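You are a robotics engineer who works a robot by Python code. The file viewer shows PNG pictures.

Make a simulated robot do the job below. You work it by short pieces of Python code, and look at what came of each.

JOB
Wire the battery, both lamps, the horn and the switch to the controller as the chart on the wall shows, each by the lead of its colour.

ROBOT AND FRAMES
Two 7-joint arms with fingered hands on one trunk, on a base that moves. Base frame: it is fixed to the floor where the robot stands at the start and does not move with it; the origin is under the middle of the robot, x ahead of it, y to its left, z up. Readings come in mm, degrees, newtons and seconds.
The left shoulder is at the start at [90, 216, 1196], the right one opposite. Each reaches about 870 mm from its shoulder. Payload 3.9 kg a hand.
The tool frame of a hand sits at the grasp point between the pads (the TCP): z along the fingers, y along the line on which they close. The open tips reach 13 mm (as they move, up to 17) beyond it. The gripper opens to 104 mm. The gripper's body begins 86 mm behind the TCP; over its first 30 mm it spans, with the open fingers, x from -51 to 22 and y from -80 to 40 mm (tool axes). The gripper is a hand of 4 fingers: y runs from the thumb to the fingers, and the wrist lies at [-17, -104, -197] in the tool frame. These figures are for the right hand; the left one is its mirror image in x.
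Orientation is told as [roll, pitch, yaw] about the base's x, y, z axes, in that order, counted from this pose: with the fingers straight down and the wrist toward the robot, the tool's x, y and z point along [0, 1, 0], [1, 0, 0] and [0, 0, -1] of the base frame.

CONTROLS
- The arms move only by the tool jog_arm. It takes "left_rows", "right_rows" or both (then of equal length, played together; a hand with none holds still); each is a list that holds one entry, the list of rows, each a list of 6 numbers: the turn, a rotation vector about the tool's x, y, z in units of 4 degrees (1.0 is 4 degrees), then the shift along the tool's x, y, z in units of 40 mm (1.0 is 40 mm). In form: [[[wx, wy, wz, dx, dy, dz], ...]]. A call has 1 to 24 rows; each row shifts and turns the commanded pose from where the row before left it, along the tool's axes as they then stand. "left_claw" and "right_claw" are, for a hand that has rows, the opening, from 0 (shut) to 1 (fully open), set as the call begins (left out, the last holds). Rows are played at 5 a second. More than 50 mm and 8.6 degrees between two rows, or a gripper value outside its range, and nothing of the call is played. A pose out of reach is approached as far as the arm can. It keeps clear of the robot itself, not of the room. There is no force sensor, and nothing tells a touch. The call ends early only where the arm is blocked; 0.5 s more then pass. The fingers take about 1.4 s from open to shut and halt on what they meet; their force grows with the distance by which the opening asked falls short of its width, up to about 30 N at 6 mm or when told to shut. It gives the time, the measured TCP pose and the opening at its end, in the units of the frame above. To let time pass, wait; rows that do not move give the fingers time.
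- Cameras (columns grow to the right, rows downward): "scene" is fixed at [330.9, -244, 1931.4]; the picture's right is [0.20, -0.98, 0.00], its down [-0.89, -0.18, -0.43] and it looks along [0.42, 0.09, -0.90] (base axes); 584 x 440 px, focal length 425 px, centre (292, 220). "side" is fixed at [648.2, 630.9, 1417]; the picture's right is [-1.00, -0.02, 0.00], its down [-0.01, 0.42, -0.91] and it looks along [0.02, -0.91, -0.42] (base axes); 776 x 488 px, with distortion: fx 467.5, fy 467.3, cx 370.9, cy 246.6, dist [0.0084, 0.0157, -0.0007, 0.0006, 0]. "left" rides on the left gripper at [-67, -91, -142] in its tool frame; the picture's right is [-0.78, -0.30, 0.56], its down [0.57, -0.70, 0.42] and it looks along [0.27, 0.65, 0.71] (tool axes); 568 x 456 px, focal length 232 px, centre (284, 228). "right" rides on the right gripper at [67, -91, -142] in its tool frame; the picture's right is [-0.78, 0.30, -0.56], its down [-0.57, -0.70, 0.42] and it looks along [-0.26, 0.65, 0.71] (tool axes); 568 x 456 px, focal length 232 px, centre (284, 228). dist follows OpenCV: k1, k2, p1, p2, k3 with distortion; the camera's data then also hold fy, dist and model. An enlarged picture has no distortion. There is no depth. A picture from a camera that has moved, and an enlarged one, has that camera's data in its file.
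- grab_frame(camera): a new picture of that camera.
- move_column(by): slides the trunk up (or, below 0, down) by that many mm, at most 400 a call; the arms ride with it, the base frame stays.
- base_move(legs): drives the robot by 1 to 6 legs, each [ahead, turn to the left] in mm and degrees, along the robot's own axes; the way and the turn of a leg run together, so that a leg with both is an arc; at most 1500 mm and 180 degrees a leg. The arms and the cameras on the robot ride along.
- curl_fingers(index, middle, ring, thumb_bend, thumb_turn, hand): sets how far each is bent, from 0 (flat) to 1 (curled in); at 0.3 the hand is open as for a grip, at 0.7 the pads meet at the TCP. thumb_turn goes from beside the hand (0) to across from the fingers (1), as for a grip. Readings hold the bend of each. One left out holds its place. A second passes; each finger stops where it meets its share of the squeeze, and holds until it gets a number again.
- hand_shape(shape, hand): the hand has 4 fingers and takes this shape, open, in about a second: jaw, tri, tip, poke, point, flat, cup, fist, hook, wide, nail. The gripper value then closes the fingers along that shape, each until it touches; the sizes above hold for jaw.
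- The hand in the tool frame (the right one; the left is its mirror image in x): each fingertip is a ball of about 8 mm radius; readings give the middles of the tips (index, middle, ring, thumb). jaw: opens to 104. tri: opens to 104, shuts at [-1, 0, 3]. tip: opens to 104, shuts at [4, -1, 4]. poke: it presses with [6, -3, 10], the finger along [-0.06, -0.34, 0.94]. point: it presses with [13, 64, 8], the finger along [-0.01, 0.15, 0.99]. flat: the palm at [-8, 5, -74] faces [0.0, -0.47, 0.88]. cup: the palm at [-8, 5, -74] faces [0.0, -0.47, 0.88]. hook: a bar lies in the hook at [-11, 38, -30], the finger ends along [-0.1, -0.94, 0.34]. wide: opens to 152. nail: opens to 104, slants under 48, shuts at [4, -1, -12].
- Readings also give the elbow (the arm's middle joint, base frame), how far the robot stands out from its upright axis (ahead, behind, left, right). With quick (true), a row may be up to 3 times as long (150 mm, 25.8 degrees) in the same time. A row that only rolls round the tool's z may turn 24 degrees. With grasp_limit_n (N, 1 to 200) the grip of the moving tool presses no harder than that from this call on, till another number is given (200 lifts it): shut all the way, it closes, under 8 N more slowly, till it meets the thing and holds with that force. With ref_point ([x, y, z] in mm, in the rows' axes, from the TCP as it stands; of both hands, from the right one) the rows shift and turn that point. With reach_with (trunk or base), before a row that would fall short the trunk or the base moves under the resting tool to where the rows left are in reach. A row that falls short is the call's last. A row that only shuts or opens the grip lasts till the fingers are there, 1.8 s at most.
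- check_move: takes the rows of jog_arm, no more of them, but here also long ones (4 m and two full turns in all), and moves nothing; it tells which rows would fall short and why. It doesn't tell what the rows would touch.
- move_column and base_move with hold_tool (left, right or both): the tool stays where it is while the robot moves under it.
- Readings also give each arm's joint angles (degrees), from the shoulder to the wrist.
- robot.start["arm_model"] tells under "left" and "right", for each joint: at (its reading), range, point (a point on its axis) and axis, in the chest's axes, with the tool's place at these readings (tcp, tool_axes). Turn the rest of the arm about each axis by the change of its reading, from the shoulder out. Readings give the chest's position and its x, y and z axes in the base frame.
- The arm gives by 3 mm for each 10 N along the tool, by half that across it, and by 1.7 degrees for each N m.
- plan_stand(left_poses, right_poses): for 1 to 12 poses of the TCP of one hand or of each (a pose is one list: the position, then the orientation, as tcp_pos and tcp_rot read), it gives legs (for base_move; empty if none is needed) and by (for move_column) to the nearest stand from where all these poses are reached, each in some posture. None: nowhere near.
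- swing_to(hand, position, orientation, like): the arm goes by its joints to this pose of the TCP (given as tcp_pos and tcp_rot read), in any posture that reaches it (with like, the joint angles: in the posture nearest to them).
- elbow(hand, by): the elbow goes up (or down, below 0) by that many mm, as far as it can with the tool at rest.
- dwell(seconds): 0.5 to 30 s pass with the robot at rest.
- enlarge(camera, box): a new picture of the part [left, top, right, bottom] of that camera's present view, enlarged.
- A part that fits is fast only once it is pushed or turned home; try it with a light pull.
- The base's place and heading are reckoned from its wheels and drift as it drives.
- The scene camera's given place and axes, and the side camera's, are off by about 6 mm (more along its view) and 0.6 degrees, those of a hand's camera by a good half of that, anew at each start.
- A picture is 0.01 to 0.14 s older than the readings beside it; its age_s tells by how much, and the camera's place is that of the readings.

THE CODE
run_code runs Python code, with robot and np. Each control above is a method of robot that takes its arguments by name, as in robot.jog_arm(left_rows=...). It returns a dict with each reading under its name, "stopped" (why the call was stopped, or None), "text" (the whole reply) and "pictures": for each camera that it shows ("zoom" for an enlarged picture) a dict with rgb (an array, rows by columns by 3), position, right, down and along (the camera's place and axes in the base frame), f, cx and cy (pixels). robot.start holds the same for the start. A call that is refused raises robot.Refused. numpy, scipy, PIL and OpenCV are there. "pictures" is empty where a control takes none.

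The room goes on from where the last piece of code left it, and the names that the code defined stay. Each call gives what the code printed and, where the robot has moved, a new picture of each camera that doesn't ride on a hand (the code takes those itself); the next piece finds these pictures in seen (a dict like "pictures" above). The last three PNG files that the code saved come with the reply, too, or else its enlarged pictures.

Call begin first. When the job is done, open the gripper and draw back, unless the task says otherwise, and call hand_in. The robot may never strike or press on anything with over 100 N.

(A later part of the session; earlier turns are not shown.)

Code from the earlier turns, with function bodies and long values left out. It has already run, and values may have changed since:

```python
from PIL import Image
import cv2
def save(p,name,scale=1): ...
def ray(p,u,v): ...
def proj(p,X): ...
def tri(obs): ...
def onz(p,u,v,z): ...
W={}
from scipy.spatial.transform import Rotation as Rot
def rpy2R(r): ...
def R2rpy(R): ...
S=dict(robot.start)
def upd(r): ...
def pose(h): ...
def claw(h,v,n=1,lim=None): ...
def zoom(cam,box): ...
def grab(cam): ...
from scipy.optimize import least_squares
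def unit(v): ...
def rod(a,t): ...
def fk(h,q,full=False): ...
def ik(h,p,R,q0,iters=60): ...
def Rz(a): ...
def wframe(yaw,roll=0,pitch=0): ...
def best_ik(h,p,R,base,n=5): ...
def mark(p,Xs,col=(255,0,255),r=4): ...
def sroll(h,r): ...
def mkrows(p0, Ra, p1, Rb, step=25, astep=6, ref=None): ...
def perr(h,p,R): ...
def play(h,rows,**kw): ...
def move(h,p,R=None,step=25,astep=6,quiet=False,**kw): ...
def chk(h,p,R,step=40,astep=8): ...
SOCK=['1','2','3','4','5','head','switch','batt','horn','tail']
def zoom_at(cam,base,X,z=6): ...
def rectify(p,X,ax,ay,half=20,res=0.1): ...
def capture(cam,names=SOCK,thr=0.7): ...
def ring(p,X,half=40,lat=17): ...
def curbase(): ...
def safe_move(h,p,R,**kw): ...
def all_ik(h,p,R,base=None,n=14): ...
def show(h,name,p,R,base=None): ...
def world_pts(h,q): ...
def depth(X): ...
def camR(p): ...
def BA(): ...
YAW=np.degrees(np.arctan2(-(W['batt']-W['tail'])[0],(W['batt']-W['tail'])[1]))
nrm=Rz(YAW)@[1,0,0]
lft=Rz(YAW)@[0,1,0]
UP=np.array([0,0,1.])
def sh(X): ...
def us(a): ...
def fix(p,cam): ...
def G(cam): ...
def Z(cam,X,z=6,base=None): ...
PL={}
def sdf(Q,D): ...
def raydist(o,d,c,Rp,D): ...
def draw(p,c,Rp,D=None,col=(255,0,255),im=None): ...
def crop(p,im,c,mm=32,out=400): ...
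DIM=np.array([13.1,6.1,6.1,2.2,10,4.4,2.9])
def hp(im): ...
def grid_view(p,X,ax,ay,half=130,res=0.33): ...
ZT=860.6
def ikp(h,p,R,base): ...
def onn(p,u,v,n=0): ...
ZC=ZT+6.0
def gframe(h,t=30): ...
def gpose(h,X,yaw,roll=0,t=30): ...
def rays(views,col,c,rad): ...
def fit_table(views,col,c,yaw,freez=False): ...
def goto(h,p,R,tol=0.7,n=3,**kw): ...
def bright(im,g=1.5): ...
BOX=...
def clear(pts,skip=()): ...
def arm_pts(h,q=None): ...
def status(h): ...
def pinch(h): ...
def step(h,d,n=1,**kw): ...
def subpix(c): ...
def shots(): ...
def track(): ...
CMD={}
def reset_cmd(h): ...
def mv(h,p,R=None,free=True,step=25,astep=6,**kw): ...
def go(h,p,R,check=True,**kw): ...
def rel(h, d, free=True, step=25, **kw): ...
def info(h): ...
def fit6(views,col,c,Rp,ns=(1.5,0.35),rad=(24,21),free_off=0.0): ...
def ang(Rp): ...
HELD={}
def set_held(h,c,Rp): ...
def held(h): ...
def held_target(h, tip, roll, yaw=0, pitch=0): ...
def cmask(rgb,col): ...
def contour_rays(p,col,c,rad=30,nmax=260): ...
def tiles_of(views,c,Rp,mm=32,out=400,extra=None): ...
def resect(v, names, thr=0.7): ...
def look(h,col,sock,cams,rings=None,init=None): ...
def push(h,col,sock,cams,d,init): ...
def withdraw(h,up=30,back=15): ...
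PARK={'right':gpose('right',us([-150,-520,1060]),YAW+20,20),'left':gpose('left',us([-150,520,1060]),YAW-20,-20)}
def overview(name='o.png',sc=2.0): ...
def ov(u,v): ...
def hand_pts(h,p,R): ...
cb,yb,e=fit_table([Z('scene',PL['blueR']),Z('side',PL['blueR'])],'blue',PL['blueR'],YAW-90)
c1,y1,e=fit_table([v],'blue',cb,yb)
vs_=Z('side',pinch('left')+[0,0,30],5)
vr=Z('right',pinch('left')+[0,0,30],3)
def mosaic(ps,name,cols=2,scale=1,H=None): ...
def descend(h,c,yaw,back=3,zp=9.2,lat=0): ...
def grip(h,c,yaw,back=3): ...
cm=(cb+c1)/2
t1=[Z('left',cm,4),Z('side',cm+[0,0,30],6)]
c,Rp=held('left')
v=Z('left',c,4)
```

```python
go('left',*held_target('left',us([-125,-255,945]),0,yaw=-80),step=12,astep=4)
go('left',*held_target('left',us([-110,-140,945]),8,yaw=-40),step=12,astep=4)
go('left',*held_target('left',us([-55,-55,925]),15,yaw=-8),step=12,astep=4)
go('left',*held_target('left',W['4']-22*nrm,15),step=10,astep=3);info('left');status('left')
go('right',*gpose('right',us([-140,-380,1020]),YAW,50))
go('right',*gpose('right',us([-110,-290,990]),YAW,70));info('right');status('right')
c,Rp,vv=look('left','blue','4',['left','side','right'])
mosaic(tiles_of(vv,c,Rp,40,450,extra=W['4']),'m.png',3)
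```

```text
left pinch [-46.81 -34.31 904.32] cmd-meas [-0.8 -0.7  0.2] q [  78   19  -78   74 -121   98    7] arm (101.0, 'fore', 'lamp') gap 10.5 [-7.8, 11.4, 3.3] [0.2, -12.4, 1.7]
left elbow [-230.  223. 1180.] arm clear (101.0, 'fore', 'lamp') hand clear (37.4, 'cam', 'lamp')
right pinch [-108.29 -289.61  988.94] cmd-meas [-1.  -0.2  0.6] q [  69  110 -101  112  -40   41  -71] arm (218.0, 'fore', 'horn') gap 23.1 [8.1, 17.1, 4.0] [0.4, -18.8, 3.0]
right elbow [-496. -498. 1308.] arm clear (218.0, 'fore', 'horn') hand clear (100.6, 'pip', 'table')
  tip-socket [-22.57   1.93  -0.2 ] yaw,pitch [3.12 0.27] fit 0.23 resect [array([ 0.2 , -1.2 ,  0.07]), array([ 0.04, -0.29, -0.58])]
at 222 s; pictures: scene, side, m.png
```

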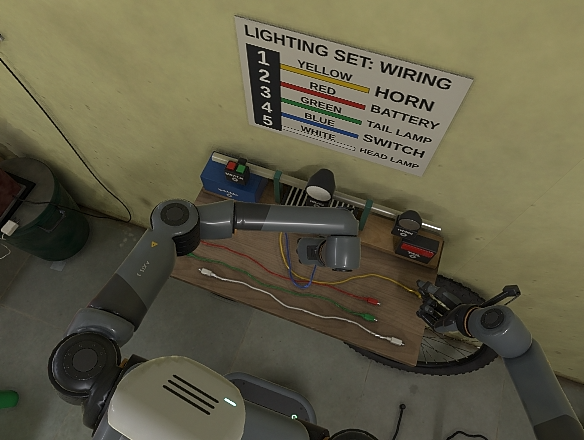

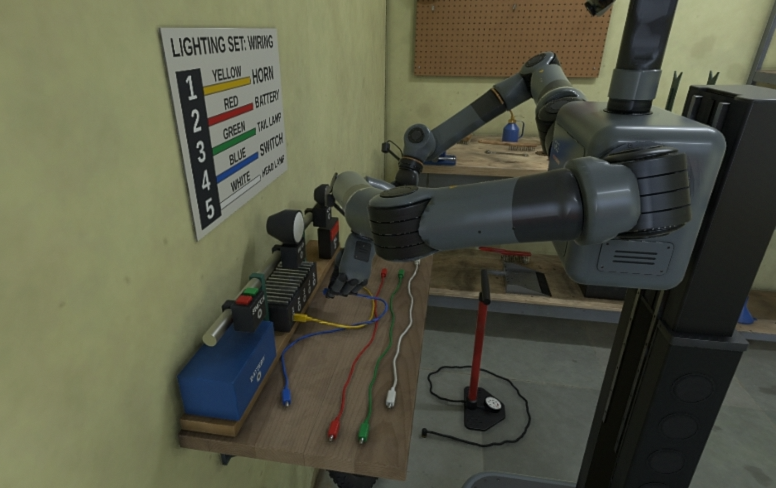

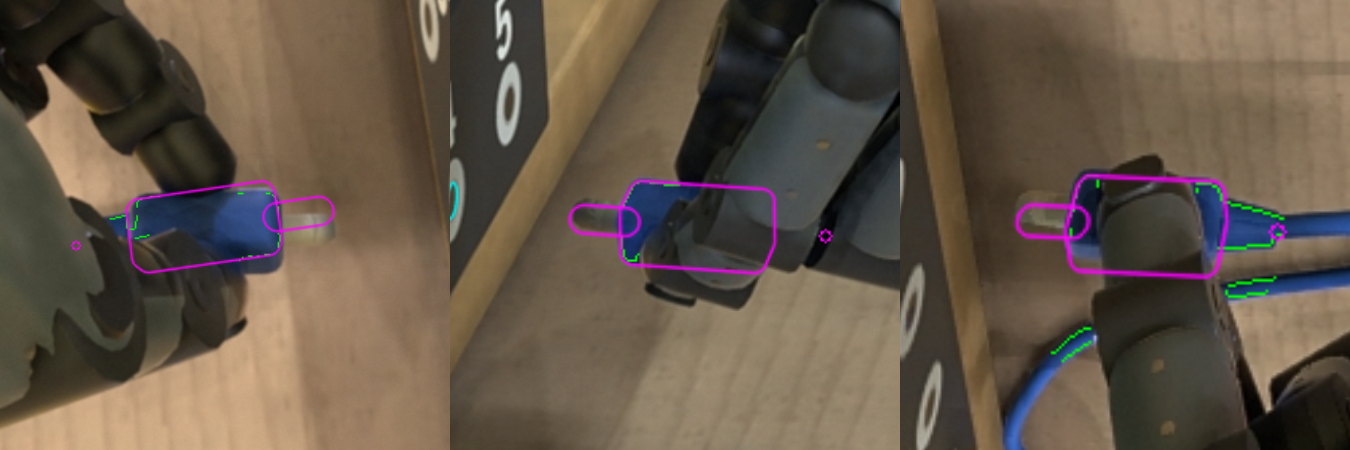

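```python
def cscore(rgb,col):
    f=cv2.GaussianBlur(rgb.astype('f4'),(0,0),0.9);R_,G_,B_=f[...,0],f[...,1],f[...,2]
    if col=='blue': return (B_-R_)/(B_+R_+6)-0.17
    if col=='red': return (R_-G_)/(R_+G_+6)-0.38
    if col=='grn': return (G_-np.maximum(R_,B_))/(G_+np.maximum(R_,B_)+6)-0.12
    if col=='yel': m=np.minimum(R_,G_);return np.minimum((m-B_)/(m+B_+6)-0.48,0.3-np.abs(R_-G_)/(R_+G_+6))
    if col=='wht': return np.minimum(0.13-(R_-B_)/(R_+B_+6),(f.min(2)-75)/300)
def cmask(rgb,col):
    m=cv2.morphologyEx((cscore(rgb,col)>0).astype('u1'),cv2.MORPH_CLOSE,np.ones((5,5),'u1'));return cv2.morphologyEx(m,cv2.MORPH_OPEN,np.ones((3,3),'u1'))
def contour_rays(p,col,c,rad=30,nmax=260):
    m=cmask(p['rgb'],col);cs,_=cv2.findContours(m,cv2.RETR_EXTERNAL,cv2.CHAIN_APPROX_NONE)
    cs=[k_[:,0] for k_ in cs if len(k_)>25]
    if not cs: return None
    pts=np.vstack(cs).astype(float);hh,w=m.shape
    pts=pts[(pts[:,0]>10)&(pts[:,0]<w-11)&(pts[:,1]>10)&(pts[:,1]<hh-11)]
    mb=cv2.GaussianBlur(m.astype('f4'),(0,0),2);gy,gx=np.gradient(mb);ii=pts.astype(int);nn=-np.c_[gx[ii[:,1],ii[:,0]],gy[ii[:,1],ii[:,0]]];nn/=np.linalg.norm(nn,axis=1,keepdims=True)+1e-9
    sm=cv2.GaussianBlur(p['rgb'],(0,0),1.0).astype(float);oo=np.round(pts+(8 if p['cam']=='left' else 6)*nn).astype(int);q=sm[oo[:,1],oo[:,0]]
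    wood=((q[:,0]-q[:,2])/(q[:,0]+q[:,2]+6)>(0.16 if p['cam']=='left' else 0.09))&(q[:,0]>(45 if p['cam']=='left' else 30))
    pts=pts+0.5+0.3*nn
    d=p['along']+np.outer((pts[:,0]-p['cx'])/p['f'],p['right'])+np.outer((pts[:,1]-p['cy'])/p['f'],p['down']);d/=np.linalg.norm(d,axis=1,keepdims=True)
    v=c-p['position'];keep=(np.linalg.norm(np.cross(d,v),axis=1)<rad)&(wood|p.get('keepgrey',False))
    idx=np.where(keep)[0]
    if len(idx)<8: return None
    idx=idx[np.linspace(0,len(idx)-1,min(nmax,len(idx))).astype(int)];p['pts']=pts[idx]
    return np.tile(p['position'],(len(idx),1)),d[idx],pts[idx]
def pin_obs(v,c,Rp,rng_=3.0,span=(15.5,20.5)):
    a=Rp[:,0];m=np.mean(span);X0=c+m*a;vd=unit(X0-v['position'])
    if abs(vd@a)>0.8: return None
    b=unit(np.cross(vd,a));s_=np.arange(span[0],span[1],0.2)-m;t_=np.arange(-7,7.01,0.1)
    Pn=X0+s_[:,None,None]*a+t_[None,:,None]*b-v['position'];z=Pn@v['along']
    U=v['cx']+v['f']*(Pn@v['right'])/z-0.5;V=v['cy']+v['f']*(Pn@v['down'])/z-0.5
    st=cv2.remap(v['rgb'].astype('f4'),U.astype('f4'),V.astype('f4'),cv2.INTER_LINEAR,borderMode=cv2.BORDER_REPLICATE)
    pr=np.log(st.mean(0)+8);pr=cv2.GaussianBlur(pr[:,None,:],(1,0),0.1,sigmaY=2)[:,0]
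    ft=np.c_[pr.mean(1)*0.35,(pr[:,0]-pr[:,2])];g=np.linalg.norm(np.gradient(ft,axis=0),axis=1)
    sc_=np.array([np.sqrt(g[i-24]*g[i+24]) if abs(t_[i])<=rng_ else 0 for i in range(25,len(t_)-25)]);i=sc_.argmax()+25
    Y=X0+t_[i]*b;v['pin']=proj(v,Y);return Y,b,m,float(sc_.max())
def fit6(views,col,c,Rp,ns=(1.5,0.6,0.35),rad=(26,24,24),free_off=0.0,pin=True,prior=0.03):
    views=[v for v in views if v is not None];c=np.array(c,float)
    for it,(fs,rd) in enumerate(zip(ns,rad)):
        rs=[contour_rays(v,col,c,rd) for v in views];use=[i for i,r in enumerate(rs) if r];rs=[rs[i] for i in use]
        o=np.vstack([r[0] for r in rs]);d=np.vstack([r[1] for r in rs]);vi=np.concatenate([[i]*len(r[0]) for i,r in zip(use,rs)])
        mov=np.array([1.0 if v['cam'] in('left','right') else 0.25 for v in views])*free_off
        pins=[]
        for i,v in enumerate(views):
            if 'tip' in v:
                o_,d_=ray(v,*v['tip']);Y=o_+d_*((c+23*Rp[:,0]-o_)@d_);b=unit(np.cross(d_,Rp[:,0]));pins+=[(i,Y,b,22,1),(i,Y,np.cross(d_,b),23,1)]
            elif pin and it>0:
                po=pin_obs(v,c,Rp)
                if po and po[3]>0.003: pins.append((i,)+po)
        def f(x):
            off=x[6:].reshape(-1,3)*mov[:,None];cc=c+x[:3];Rn=Rot.from_rotvec(np.radians(x[3:6])).as_matrix()@Rp
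            e=raydist(o+off[vi],d,cc,Rn,DIM)[0]
            e=np.sign(e)*fs*np.sqrt(np.log1p((e/fs)**2))*np.where(e<0,0.7,1)
            pe=np.array([(Y+off[i]-cc-m*Rn[:,0])@b for i,Y,b,m,_ in pins]);pe=6*np.sign(pe)*0.8*np.sqrt(np.log1p((pe/0.8)**2))
            return np.r_[e,x[6:]*0.5,x[3:6]*prior,x[:3]*0.05,pe]
        s=least_squares(f,np.zeros(6+3*len(views)),x_scale=[1,1,1,4,4,4]+[1]*3*len(views),max_nfev=30)
        c=c+s.x[:3];Rp=Rot.from_rotvec(np.radians(s.x[3:6])).as_matrix()@Rp
    for i,v in enumerate(views): v['off']=s.x[6+3*i:9+3*i]*mov[i]
    return c,Rp,float(np.median(np.abs(s.fun[:len(o)])))
def tiles_of(views,c,Rp,mm=32,out=400,extra=None):
    T_=[]
    for v in views:
        if v is None: continue
        o=v.get('off',np.zeros(3));im=bright(v['rgb'],1.1 if v['cam']=='left' else 1.5)
        for u,w in v.get('pts',[]): im[int(w),int(u)]=(0,255,0)
        im=draw(v,c-o,Rp,im=im)
        if 'pin' in v: cv2.circle(im,(int(v['pin'][0]),int(v['pin'][1])),1,(255,255,0),-1)
        if extra is not None:
            pts=np.array([proj(v,extra-o+3.2*(np.cos(a)*lft+np.sin(a)*UP))-0.5 for a in np.linspace(0,2*np.pi,24)]);cv2.polylines(im,[(pts*16).astype('i4')],True,(0,255,255),1,cv2.LINE_AA,4)
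        T_.append(crop(v,im,c+Rp@[4,0,0],mm,out))
    return T_
def look(h,col,sock,cams,rings=None,init=None,pin=True):
    c,Rp=held(h) if init is None else init;vv=[]
    for cam in cams:
        v=Z(cam,c+12*nrm,3 if cam==h else (6 if cam in('side','scene') else 5))
        if v is None: continue
        if cam in('left','right'): v['res']=resect(v,rings or SOCK)
        vv.append(v)
    c,Rp,e=fit6(vv,col,c,Rp,free_off=0.3,pin=pin)
    print('  tip-socket',sh(c+23*Rp[:,0])-sh(W[sock]),'yaw,pitch',ang(Rp),'fit',round(e,2),'resect',[v.get('res') for v in vv if 'res' in v])
    return c,Rp,vv
c,Rp,vv=look('left','blue','4',['left','side','right'])
mosaic(tiles_of(vv,c,Rp,32,500,extra=W['4']),'m.png',3)
```

```text
tip-socket [-22.16  -0.88  -0.82] yaw,pitch [-1.73  0.38] fit 0.2 resect [array([ 0.2 , -1.2 ,  0.14]), array([-0.05, -0.53, -0.45])]
at 222 s; pictures: m.png
```

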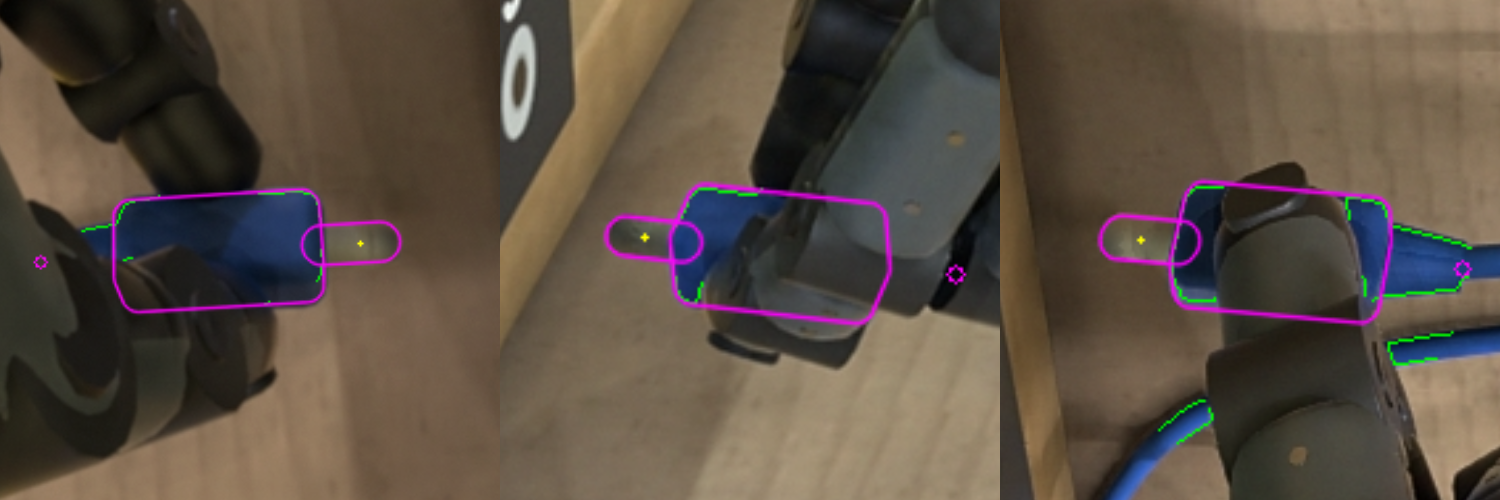

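```python
def align(h,col,sock,cams,roll,st,dists=(11,3.5),tol=0.6):
    c,Rp=st
    for dist in list(dists)+[dists[-1]]*3:
        set_held(h,c,Rp)
        p,R=held_target(h,W[sock]-dist*nrm,roll);go(h,p,R,step=4,astep=2,free=dist>6)
        c,Rp,vv=look(h,col,sock,cams);e=sh(c+23*Rp[:,0])-sh(W[sock])
        if dist==dists[-1] and np.hypot(e[1],e[2])<tol and np.abs(ang(Rp)).max()<3: break
    set_held(h,c,Rp);info(h)
    p,R=CMD[h][:2];print('clearance when home',clear(hand_pts(h,p+(dists[-1]+14)*nrm,R)))
    return c,Rp,vv
c,Rp,vv=align('left','blue','4',['left','side','right'],8,(c,Rp))
mosaic(tiles_of(vv,c,Rp,30,450,extra=W['4']),'m.png',3)
```

```text
tip-socket [-11.53  -0.64   1.59] yaw,pitch [-0.21  1.25] fit 0.17 resect [array([-0.92, -1.17,  0.02]), array([-0.03, -0.42, -0.46])]
  tip-socket [-2.98 -0.8  -1.07] yaw,pitch [-0.01  0.15] fit 0.14 resect [array([ 0.03, -1.88, -0.68]), array([ 0.02, -0.37, -0.49])]
  tip-socket [-4.22 -0.19  0.33] yaw,pitch [-0.21 -0.68] fit 0.15 resect [array([ 0.88, -0.01,  0.05]), array([ 0.02, -0.4 , -0.44])]
left pinch [-29.74 -35.66 906.22] cmd-meas [ 1.1  1.6 -0.3] q [  81   12  -79   62 -121  102    2] arm (81.5, 'fore', 'horn') gap 10.5 [-7.8, 11.4, 3.3] [0.2, -12.4, 1.7]
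clearance when home (22.7, 'thumb', 'ctrl')
at 225 s; pictures: scene, side, m.png
```

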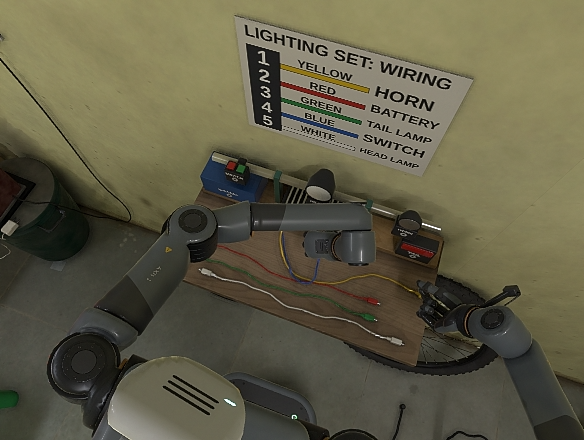

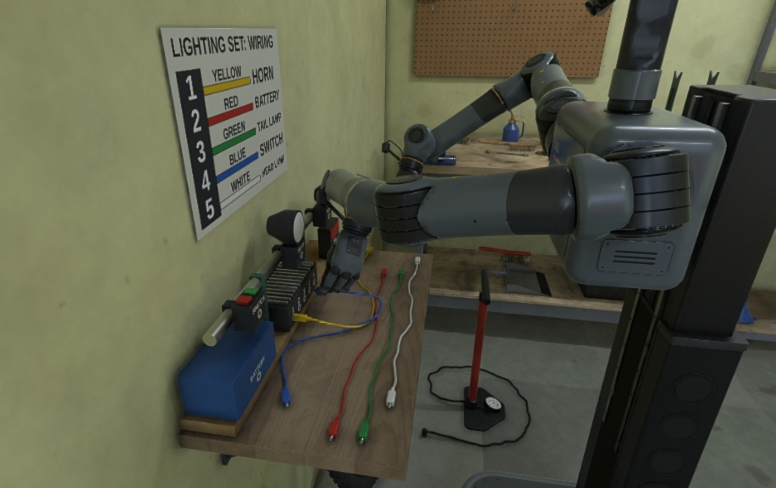

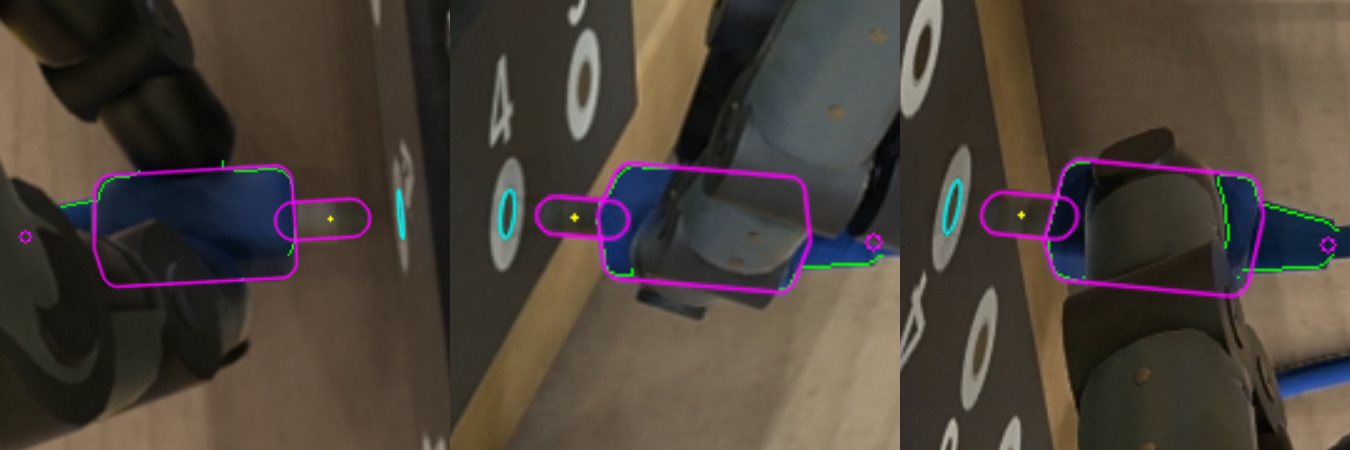

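```python
import inspect
def look(h,col,sock,cams,rings=None,init=None,pin=True,verbose=True):
    c,Rp=held(h) if init is None else init;vv=[]
    for cam in cams:
        v=Z(cam,c+12*nrm,3 if cam==h else (6 if cam in('side','scene') else 5))
        if v is None: continue
        if cam in('left','right'): v['res']=resect(v,rings or SOCK)
        vv.append(v)
    un=[v for v in vv if 'res' in v and v['res'] is None]
    c,Rp,e=fit6(vv,col,c,Rp,free_off=1.2 if un else 0.3,pin=pin)
    if verbose: print('  tip-socket',sh(c+23*Rp[:,0])-sh(W[sock]),'yaw,pitch',ang(Rp).round(1),'fit',round(e,2),'unresected',[v['cam'] for v in un])
    return c,Rp,vv
def insert(h,col,sock,cams,st,maxover=10.5):
    c,Rp=st;dep=lambda c,Rp:(sh(c+23*Rp[:,0])-sh(W[sock]))
    got=dep(c,Rp)[0];ex=dep(*held(h))[0];lat=np.zeros(2);ok=False
    for i in range(16):
        d=(2.0-ex) if i==0 else (2.5 if got<7 else 1.5)
        a=ang(Rp);cor=np.zeros(2) if got<1.5 else np.clip(np.radians(a)*20*0.6,-1,1)*(np.abs(a)>2)
        if np.abs(lat+cor).max()>4: cor*=0
        lat+=cor
        r=rel(h,[d,cor[0],cor[1]],free=False,step=1.5);ex+=d;prev=got
        guess=np.clip(got+d*0.7,-9,9.5) if i else 1.0
        c,Rp,vv=look(h,col,sock,cams,init=(c+(guess-got)*nrm,Rp),pin=False,verbose=False);e=dep(c,Rp);got=e[0]
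        print(f'   cmd {ex:5.1f} seen {got:5.2f}',e[1:].round(1),ang(Rp).round(1),'lag',(sh(CMD[h][0])-sh(pose(h)[0])).round(1),'gap',S[h+'_finger_gap'])
        if r.get('stopped'): break
        if prev>9.0 and got>9.0 and got-prev<0.3 and ex-got>7: ok=True;break
        if ex-got>maxover or (got<1.0 and ex-got>4): break
    return c,Rp,vv,ok
c,Rp,vv,ok=insert('left','blue','4',['left','side','right'],(c,Rp));print(ok)
mosaic(tiles_of(vv,c,Rp,30,450,extra=W['4']),'m.png',3)
```

```text
cmd   2.0 seen  1.76 [0.3 0.3] [-0.4 -0. ] lag [ 1.6  0.4 -0.7] gap 10.4
   cmd   4.5 seen  2.50 [0.7 0.7] [-5.3 -0.7] lag [-0.2  0.2 -0.7] gap 8.1
   cmd   7.0 seen  3.14 [0.9 0.6] [-6.5 -2.5] lag [ 1.  -0.1 -2.5] gap 7.4
   cmd   9.5 seen  3.67 [0.2 0.3] [-6.8 -2.6] lag [ 4.  -1.9 -2.7] gap 7.4
   cmd  12.0 seen  5.04 [0.1 0.1] [-4.4 -2.7] lag [ 4.2 -1.9 -2.9] gap 7.1
   cmd  14.5 seen  9.14 [1. 1.] [ 0.7 -0.3] lag [ 4.5 -1.6 -3.2] gap 7.2
   cmd  16.0 seen  9.15 [0.9 0.8] [ 0.9 -0. ] lag [ 5.7 -1.3 -3. ] gap 7.3
   cmd  17.5 seen  9.75 [ 0.8 -0. ] [0.8 0.1] lag [ 3.  -1.8 -2.7] gap 7.5
   cmd  19.0 seen  9.34 [1.6 0.4] [0.2 0.1] lag [ 4.6 -0.1 -2.6] gap 7.5
True
at 232 s; pictures: scene, side, m.png
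```

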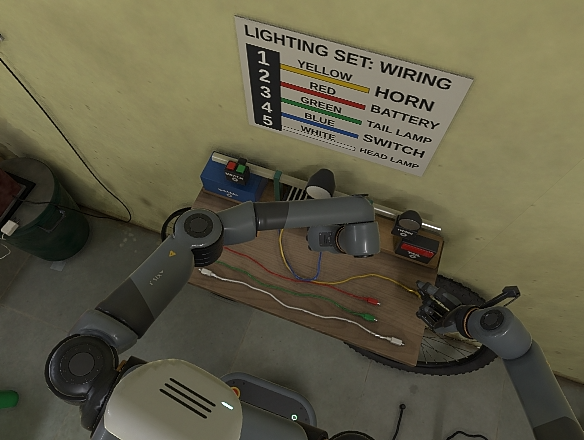

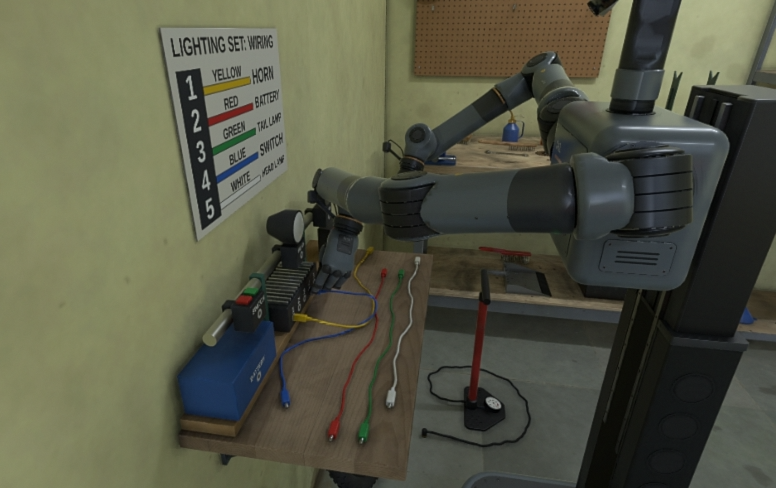

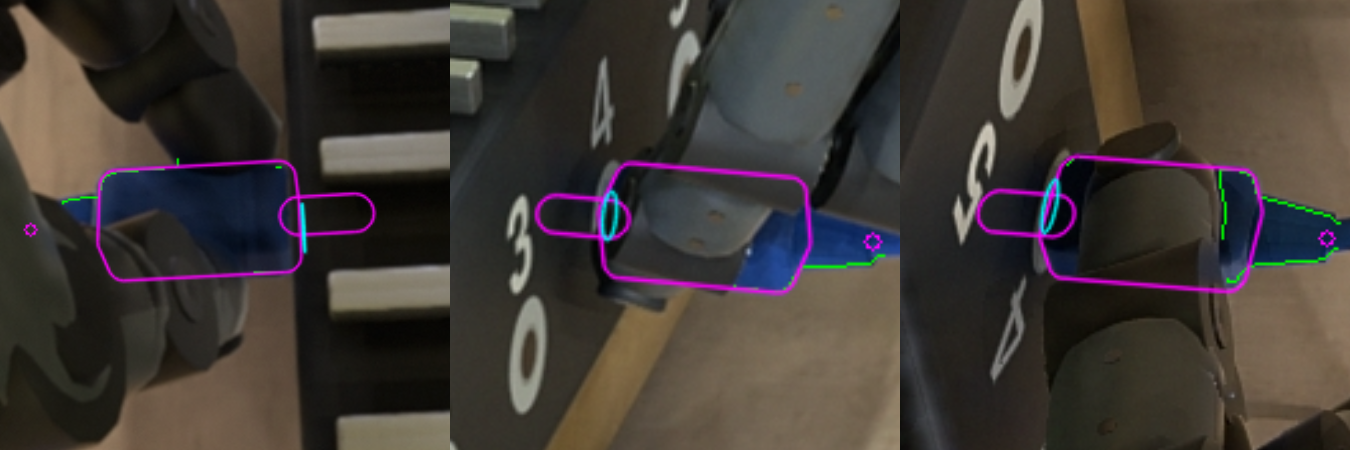

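```python
def release(h,col,sock,cams,st,gap=0.2,pull=2.0,up=45,back=35):
    c,Rp=st;lag=(sh(CMD[h][0])-sh(pose(h)[0]))
    rel(h,[-max(lag[0],0)-1-pull,-0.5*lag[1],-0.5*lag[2]],free=False,step=2)
    c,Rp,vv=look(h,col,sock,cams,init=(c,Rp),pin=False);print('   pulled, lag',(sh(CMD[h][0])-sh(pose(h)[0])).round(1))
    rel(h,[pull,0,0],free=False,step=2)
    claw(h,gap,3);withdraw(h,up,back);info(h)
    c,Rp,vv=look(h,col,sock,cams,init=(W[sock]-13.5*nrm,Rp),pin=False)
    return c,Rp,vv
c,Rp,vv=release('left','blue','4',['left','side','right'],(c,Rp))
mosaic(tiles_of(vv,c,Rp,30,400,extra=W['4']),'m.png',3)
go('right',*PARK['right'])
go('left',*gpose('left',us([-140,60,1040]),YAW-15,-10))
go('left',*PARK['left']);info('left')
overview()
```

```text
tip-socket [9.38 1.14 0.5 ] yaw,pitch [-0.3  0.5] fit 0.12 unresected ['left']
   pulled, lag [-2.  -0.6 -0.8]
left pinch [-49.91 -31.72 948.31] cmd-meas [-0.  0.  1.] q [  85   17  -80   71 -115  106    6] arm (109.8, 'fore', 'horn') gap 21.3 [-8.0, 17.8, 4.2] [0.3, -18.9, 3.1]
  tip-socket [9.42 0.44 0.14] yaw,pitch [0.9 0.7] fit 0.08 unresected []
left pinch [-149.67  521.25 1060.84] cmd-meas [-0.1 -0.2 -0.1] q [ 80 127 -94 105 -83  57 -86] arm (295.7, 'fore', 'wall') gap 21.3 [-8.0, 17.8, 4.2] [0.3, -18.9, 3.1]
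at 246 s; pictures: scene, side, m.png, o.png
```

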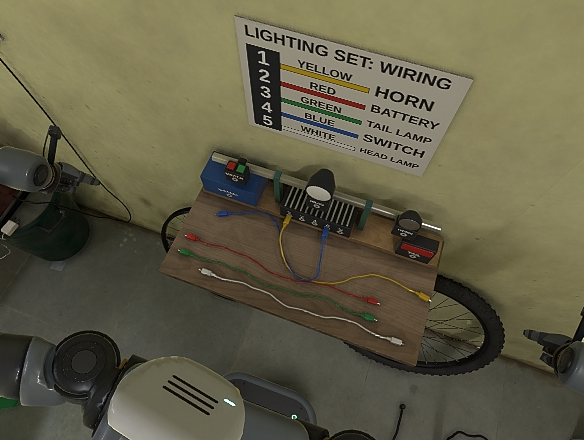

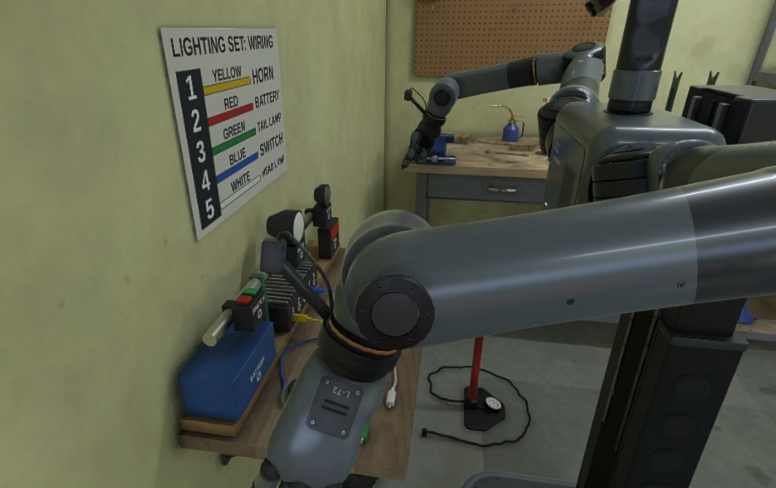

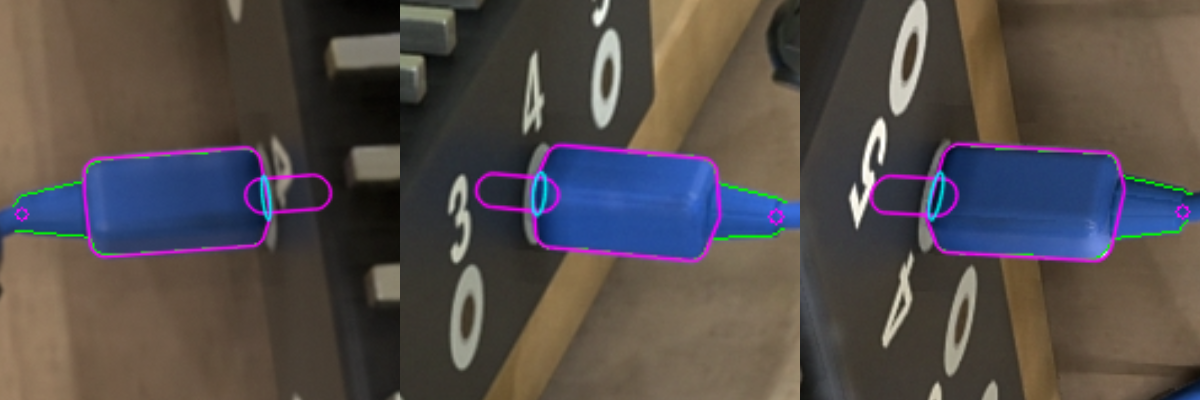

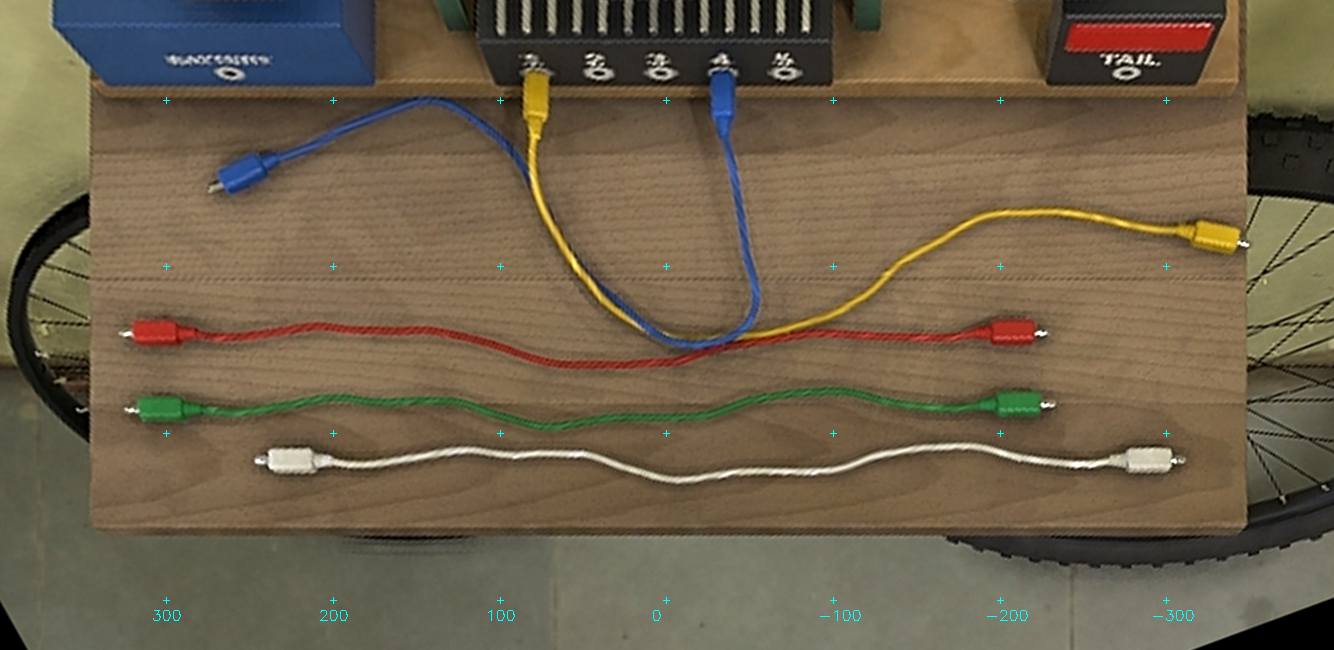

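```python
PARK['left']=gpose('left',us([-200,330,1060]),YAW-20,-20)
g=us(ov(243,173));v=Z('scene',g);cb,yb,e=fit_table([v],'blue',g,YAW+115);print(sh(cb),yb-YAW,e)
tl=tiles_of([v],cb,Rz(yb),40)
go('right',*gpose('right',us([-150,-150,1040]),YAW+40,5))
go('right',*gpose('right',us([-130,130,1000]),YAW+75));info('right');status('right')
if S['right_elbow'][2]<1170: upd(robot.elbow(hand='right',by=60));reset_cmd('right');status('right')
yh=YAW+80;Xg=cb+2*(Rz(yb)@[1,0,0]);Xg[2]=ZT+9.2
print('clearance at grasp',clear(hand_pts('right',*gpose('right',Xg,yh)),skip=['table']))
go('right',*gpose('right',Xg-25*nrm+[0,0,55],yh))
go('right',*gpose('right',Xg-1*nrm+[0,0,25],yh),step=8);info('right');status('right')
v=Z('right',cb,3);c1,y1,e=fit_table([v],'blue',cb,yb);print(sh(c1),y1-YAW,e)
mosaic(tl+tiles_of([v],cb,Rz(yb),50)+[Z('side',pinch('right')+[0,0,30],4)],'m.png',3)
```

```text
[-44.39 254.48 866.6 ] 116.20514021817512 0.14209257163189193
right pinch [-130.78  133.13  998.62] cmd-meas [ 0.2 -1.   0.4] q [  89   33  -80  109 -130   82  -40] arm (215.3, 'fore', 'horn') gap 23.1 [8.1, 17.1, 4.0] [0.4, -18.8, 3.0]
right elbow [-221. -260. 1256.] arm clear (215.3, 'fore', 'horn') hand clear (115.1, 'pip', 'lamp')
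clearance at grasp (7.7, 'pip', 'batt')
right pinch [-45.41 256.19 894.69] cmd-meas [-0.5  0.   0.1] q [  83    5  -84   63 -136   63  -54] arm (125.0, 'fore', 'switch') gap 23.1 [8.1, 17.1, 4.0] [0.4, -18.8, 3.0]
right elbow [-236. -134. 1188.] arm clear (125.0, 'fore', 'switch') hand clear (7.8, 'pip', 'batt')
[-42.66 255.07 866.6 ] 116.50573681106144 0.12544354716669082
at 256 s; pictures: scene, side, m.png
```

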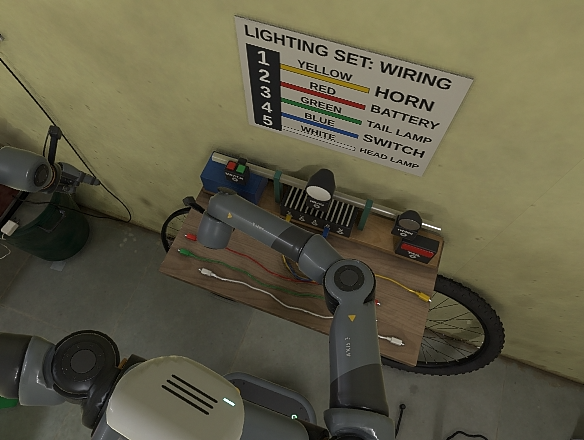

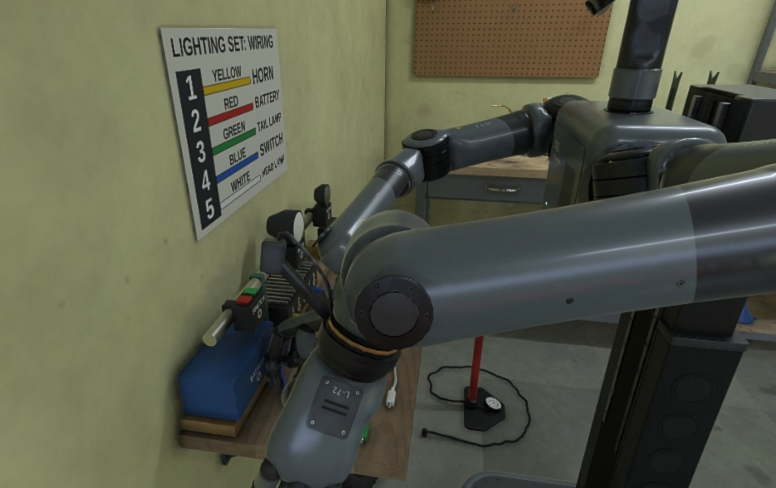

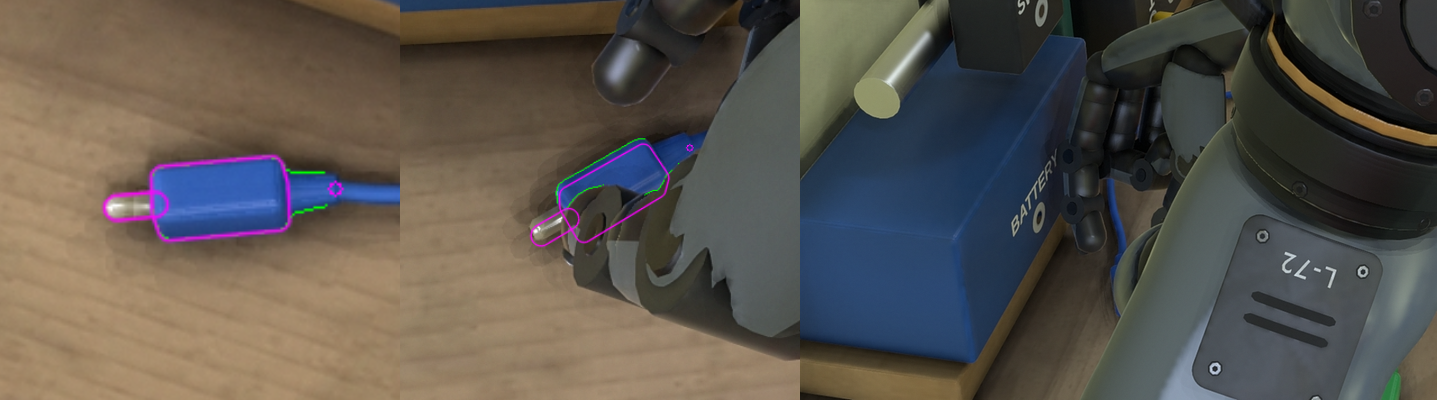

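```python
yh=YAW+86;cm=(cb+c1)/2
print(clear(hand_pts('right',*gpose('right',np.r_[cm[:2],ZT+9.2],yh)),skip=['table']))
descend('right',cm,yh,back=0,zp=9.8)
claw('right',0,1,lim=8);claw('right',0,2);info('right')
t=[crop(v,bright(v['rgb']),cm,45) for v in [Z('right',cm,3)]]
rel('right',[-2,0,2],free=False,step=2)
Xn=us([-95,245,ZT+11.8])
mv('right',*gpose('right',Xn,YAW+65),free=False,step=6,astep=3)
rel('right',[0,0,-1.5],free=False)
t+=[crop(v,bright(v['rgb']),pinch('right'),45) for v in [Z('right',pinch('right'),3)]]
claw('right',0.26,4);rel('right',[0,0,6],free=False,step=3);rel('right',[0,0,25],step=8);info('right')
v=Z('right',Xn,2.5);t+=[crop(v,bright(v['rgb']),Xn,60)]
mosaic(t,'m.png',3)
```

```text
(3.2, 'pip', 'batt')
right pinch [-45.4  254.67 870.83] cmd-meas [ 1.9  0.1 -0.4] q [  81    5  -86   62 -136   56  -59] arm (114.0, 'fore', 'switch') gap 23.1 [8.1, 17.1, 4.0] [0.4, -18.8, 3.0]
right pinch [-45.43 254.87 870.93] cmd-meas [ 1.9 -0.1 -0.5] q [  81    5  -85   62 -136   56  -59] arm (114.4, 'fore', 'switch') gap 15.1 [8.2, 11.1, 3.7] [0.3, -14.6, 1.7]
right pinch [-95.69 246.58 903.11] cmd-meas [ 0.4 -1.1 -0.8] q [  84    2  -83   71 -138   81  -35] arm (167.4, 'fore', 'table') gap 27.5 [8.7, 20.3, 4.4] [-0.3, -21.2, 3.3]
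at 268 s; pictures: scene, side, m.png
```

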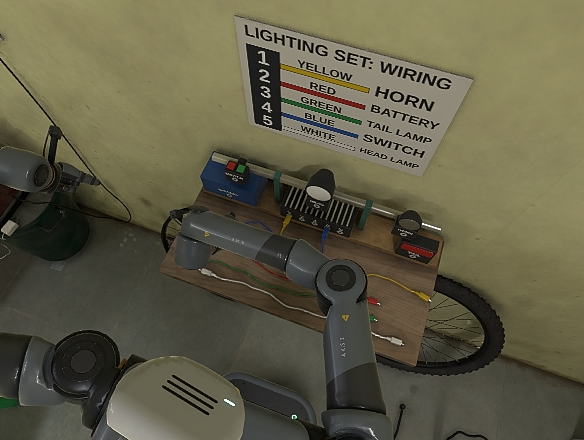

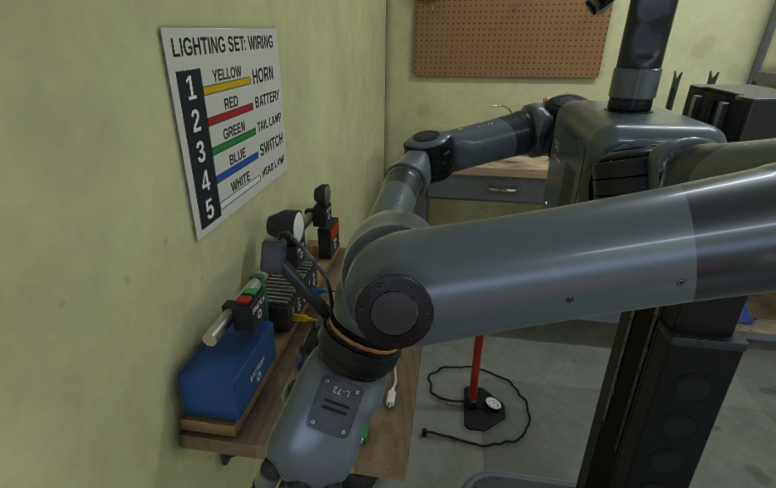

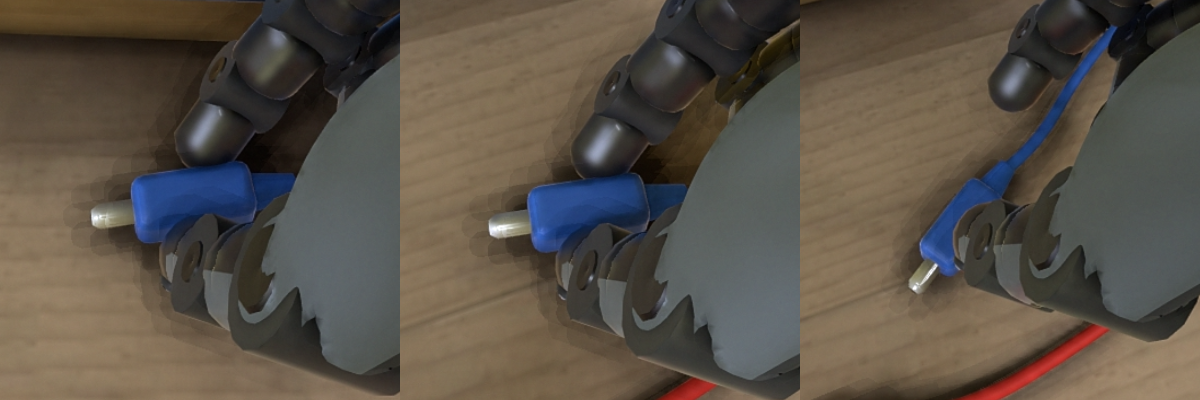

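```python
def locate(h,col,g,yaw,z=3):
    v=Z(h,g,z);m=cmask(v['rgb'],col);dt=cv2.distanceTransform(m,cv2.DIST_L2,5)
    u=proj(v,g);yy,xx=np.mgrid[:m.shape[0],:m.shape[1]];mmpx=((g-v['position'])@v['along'])/v['f'];dt[np.hypot(xx-u[0],yy-u[1])*mmpx>28]=0
    ys,xs=np.where(dt>0.8*dt.max());g=onz(v,xs.mean(),ys.mean(),ZC)
    c,y,e=fit_table([v],col,g,yaw);print('located',sh(c),round(y-YAW,1),round(e,2));return c,y,v
go('right',*gpose('right',us([-80,245,915]),YAW+100),step=10)
cb,yb,v=locate('right','blue',us([-100,250,ZC]),YAW+120)
tl=tiles_of([v],cb,Rz(yb),50)
Xg=cb-3*(Rz(yb)@[1,0,0]);Xg[2]=ZT+9.2
print(clear(hand_pts('right',*gpose('right',Xg,yb)),skip=['table']))
claw('right',0.2,2)
go('right',*gpose('right',Xg+[0,0,32],yb),step=10);info('right')
c1,y1,v=locate('right','blue',cb,yb);tl+=tiles_of([v],c1,Rz(y1),50)
mosaic(tl,'m.png',3)
```

```text
located [-97.97 257.12 866.6 ] 124.4 0.13
(37.6, 'palm', 'batt')
right pinch [-96.17 253.72 903.34] cmd-meas [-0.1  0.7 -1.2] q [  80   18  -86   70 -109   35 -110] arm (104.5, 'fore', 'lamp') gap 17.7 [8.0, 17.7, 4.0] [0.0, -19.0, 3.2]
located [-105.53  269.24  866.6 ] 140.5 1.03
at 272 s; pictures: scene, side, m.png
```

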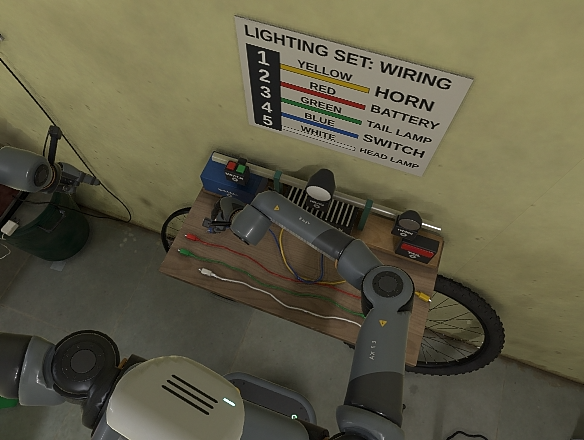

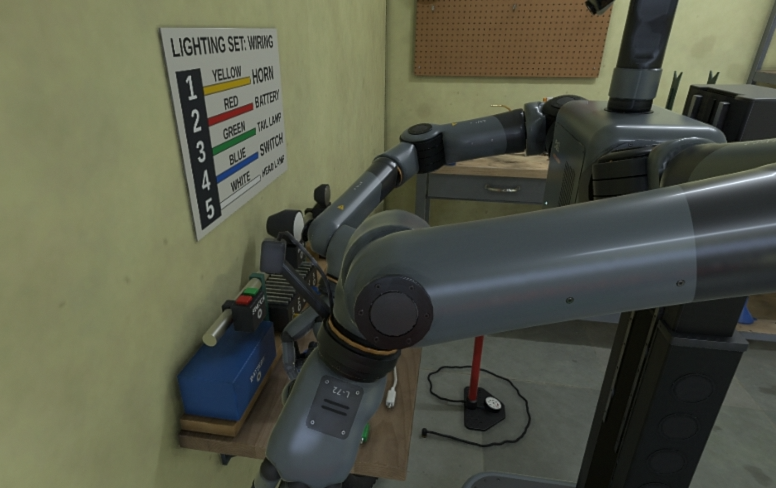

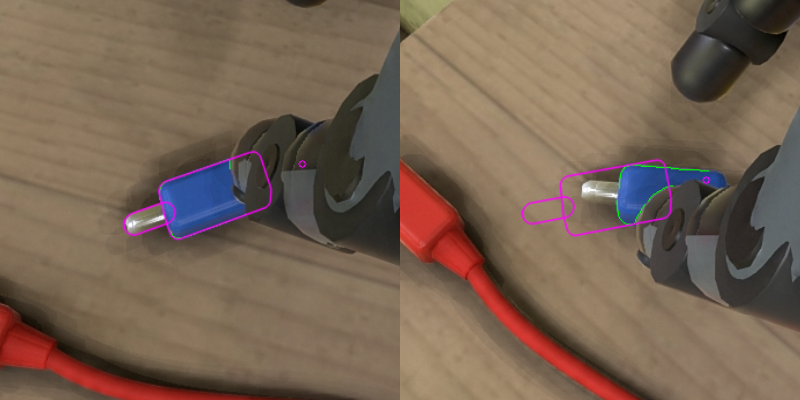

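```python
c1,y1,e=fit_table([v],'blue',cb,yb);print(sh(c1),y1-YAW,e)
assert np.linalg.norm(c1-cb)<3
cm=(cb+c1)/2
descend('right',cm,yb,back=3.5);grip('right',cm,yb,3.5)
rel('right',[0,0,4],free=False,step=2);rel('right',[-5,0,21],step=5);claw('right',0,2,lim=40);info('right')
c,Rp=held('right');v=Z('right',c,4);tl=tiles_of([v],c,Rp,35)
assert 7<S['right_finger_gap']<13
go('right',*held_target('right',us([-110,255,935]),10,yaw=95),step=12,astep=4)
go('right',*held_target('right',us([-80,235,975]),25,yaw=45),step=12,astep=4);info('right')
go('right',*held_target('right',W['switch']-25*nrm,35),step=10,astep=4);info('right');status('right')
go('left',*gpose('left',us([-110,470,1070]),YAW,-70));info('left');status('left')
c,Rp,vv=look('right','blue','switch',['right','left','side'])
mosaic(tl+tiles_of(vv,c,Rp,35,400,extra=W['switch']),'m.png',4)
```

```text
[-96.83 258.57 866.6 ] 124.42580439296815 0.11459282090675726
right pinch [-94.7  256.15 870.81] cmd-meas [-0.7 -1.2 -1. ] q [  78   15  -87   66 -110   32 -111] arm (106.8, 'fore', 'lamp') gap 17.7 [8.0, 17.7, 4.0] [0.0, -19.0, 3.2]
right pinch [-96.98 257.24 871.62] cmd-meas [ 1.6 -2.3 -1.8] q [  78   15  -87   66 -110   33 -111] arm (106.0, 'fore', 'lamp') gap 6.1 [6.9, 9.5, 4.2] [-1.7, -12.5, 2.0]
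right pinch [-99.88 256.42 894.61] cmd-meas [-0.5 -1.1  0.2] q [  80   16  -86   70 -110   35 -109] arm (109.8, 'fore', 'lamp') gap 8.4 [8.0, 10.5, 4.1] [-0.4, -12.7, 2.6]
right pinch [-97.81 215.92 977.4 ] cmd-meas [-0.1 -0.4  0.1] q [  88   13  -76   74 -112   82  -25] arm (169.7, 'fore', 'lamp') gap 7.4 [7.9, 9.0, 4.8] [-0.4, -12.7, 2.6]
right pinch [ -51.59  216.62 1006.33] cmd-meas [0.1 1.6 0.5] q [  90    5  -70   57 -109   89   10] arm (168.3, 'fore', 'lamp') gap 7.4 [7.9, 9.0, 4.8] [-0.4, -12.7, 2.6]
right elbow [-233. -126. 1227.] arm clear (168.3, 'fore', 'lamp') hand clear (60.7, 'thumb', 'switch')
left pinch [-110.16  470.12 1069.16] cmd-meas [ 0.1 -0.1  0.4] q [  79  113 -107   85  -31   68  -89] arm (246.6, 'fore', 'wall') gap 21.3 [-8.0, 17.8, 4.2] [0.3, -18.9, 3.1]
left elbow [-521.  498. 1322.] arm clear (246.6, 'fore', 'wall') hand clear (185.9, 'cam', 'wall')
  tip-socket [-25.15  -0.92   0.25] yaw,pitch [1.4 3. ] fit 0.13 unresected []
at 291 s; pictures: scene, side, m.png
```

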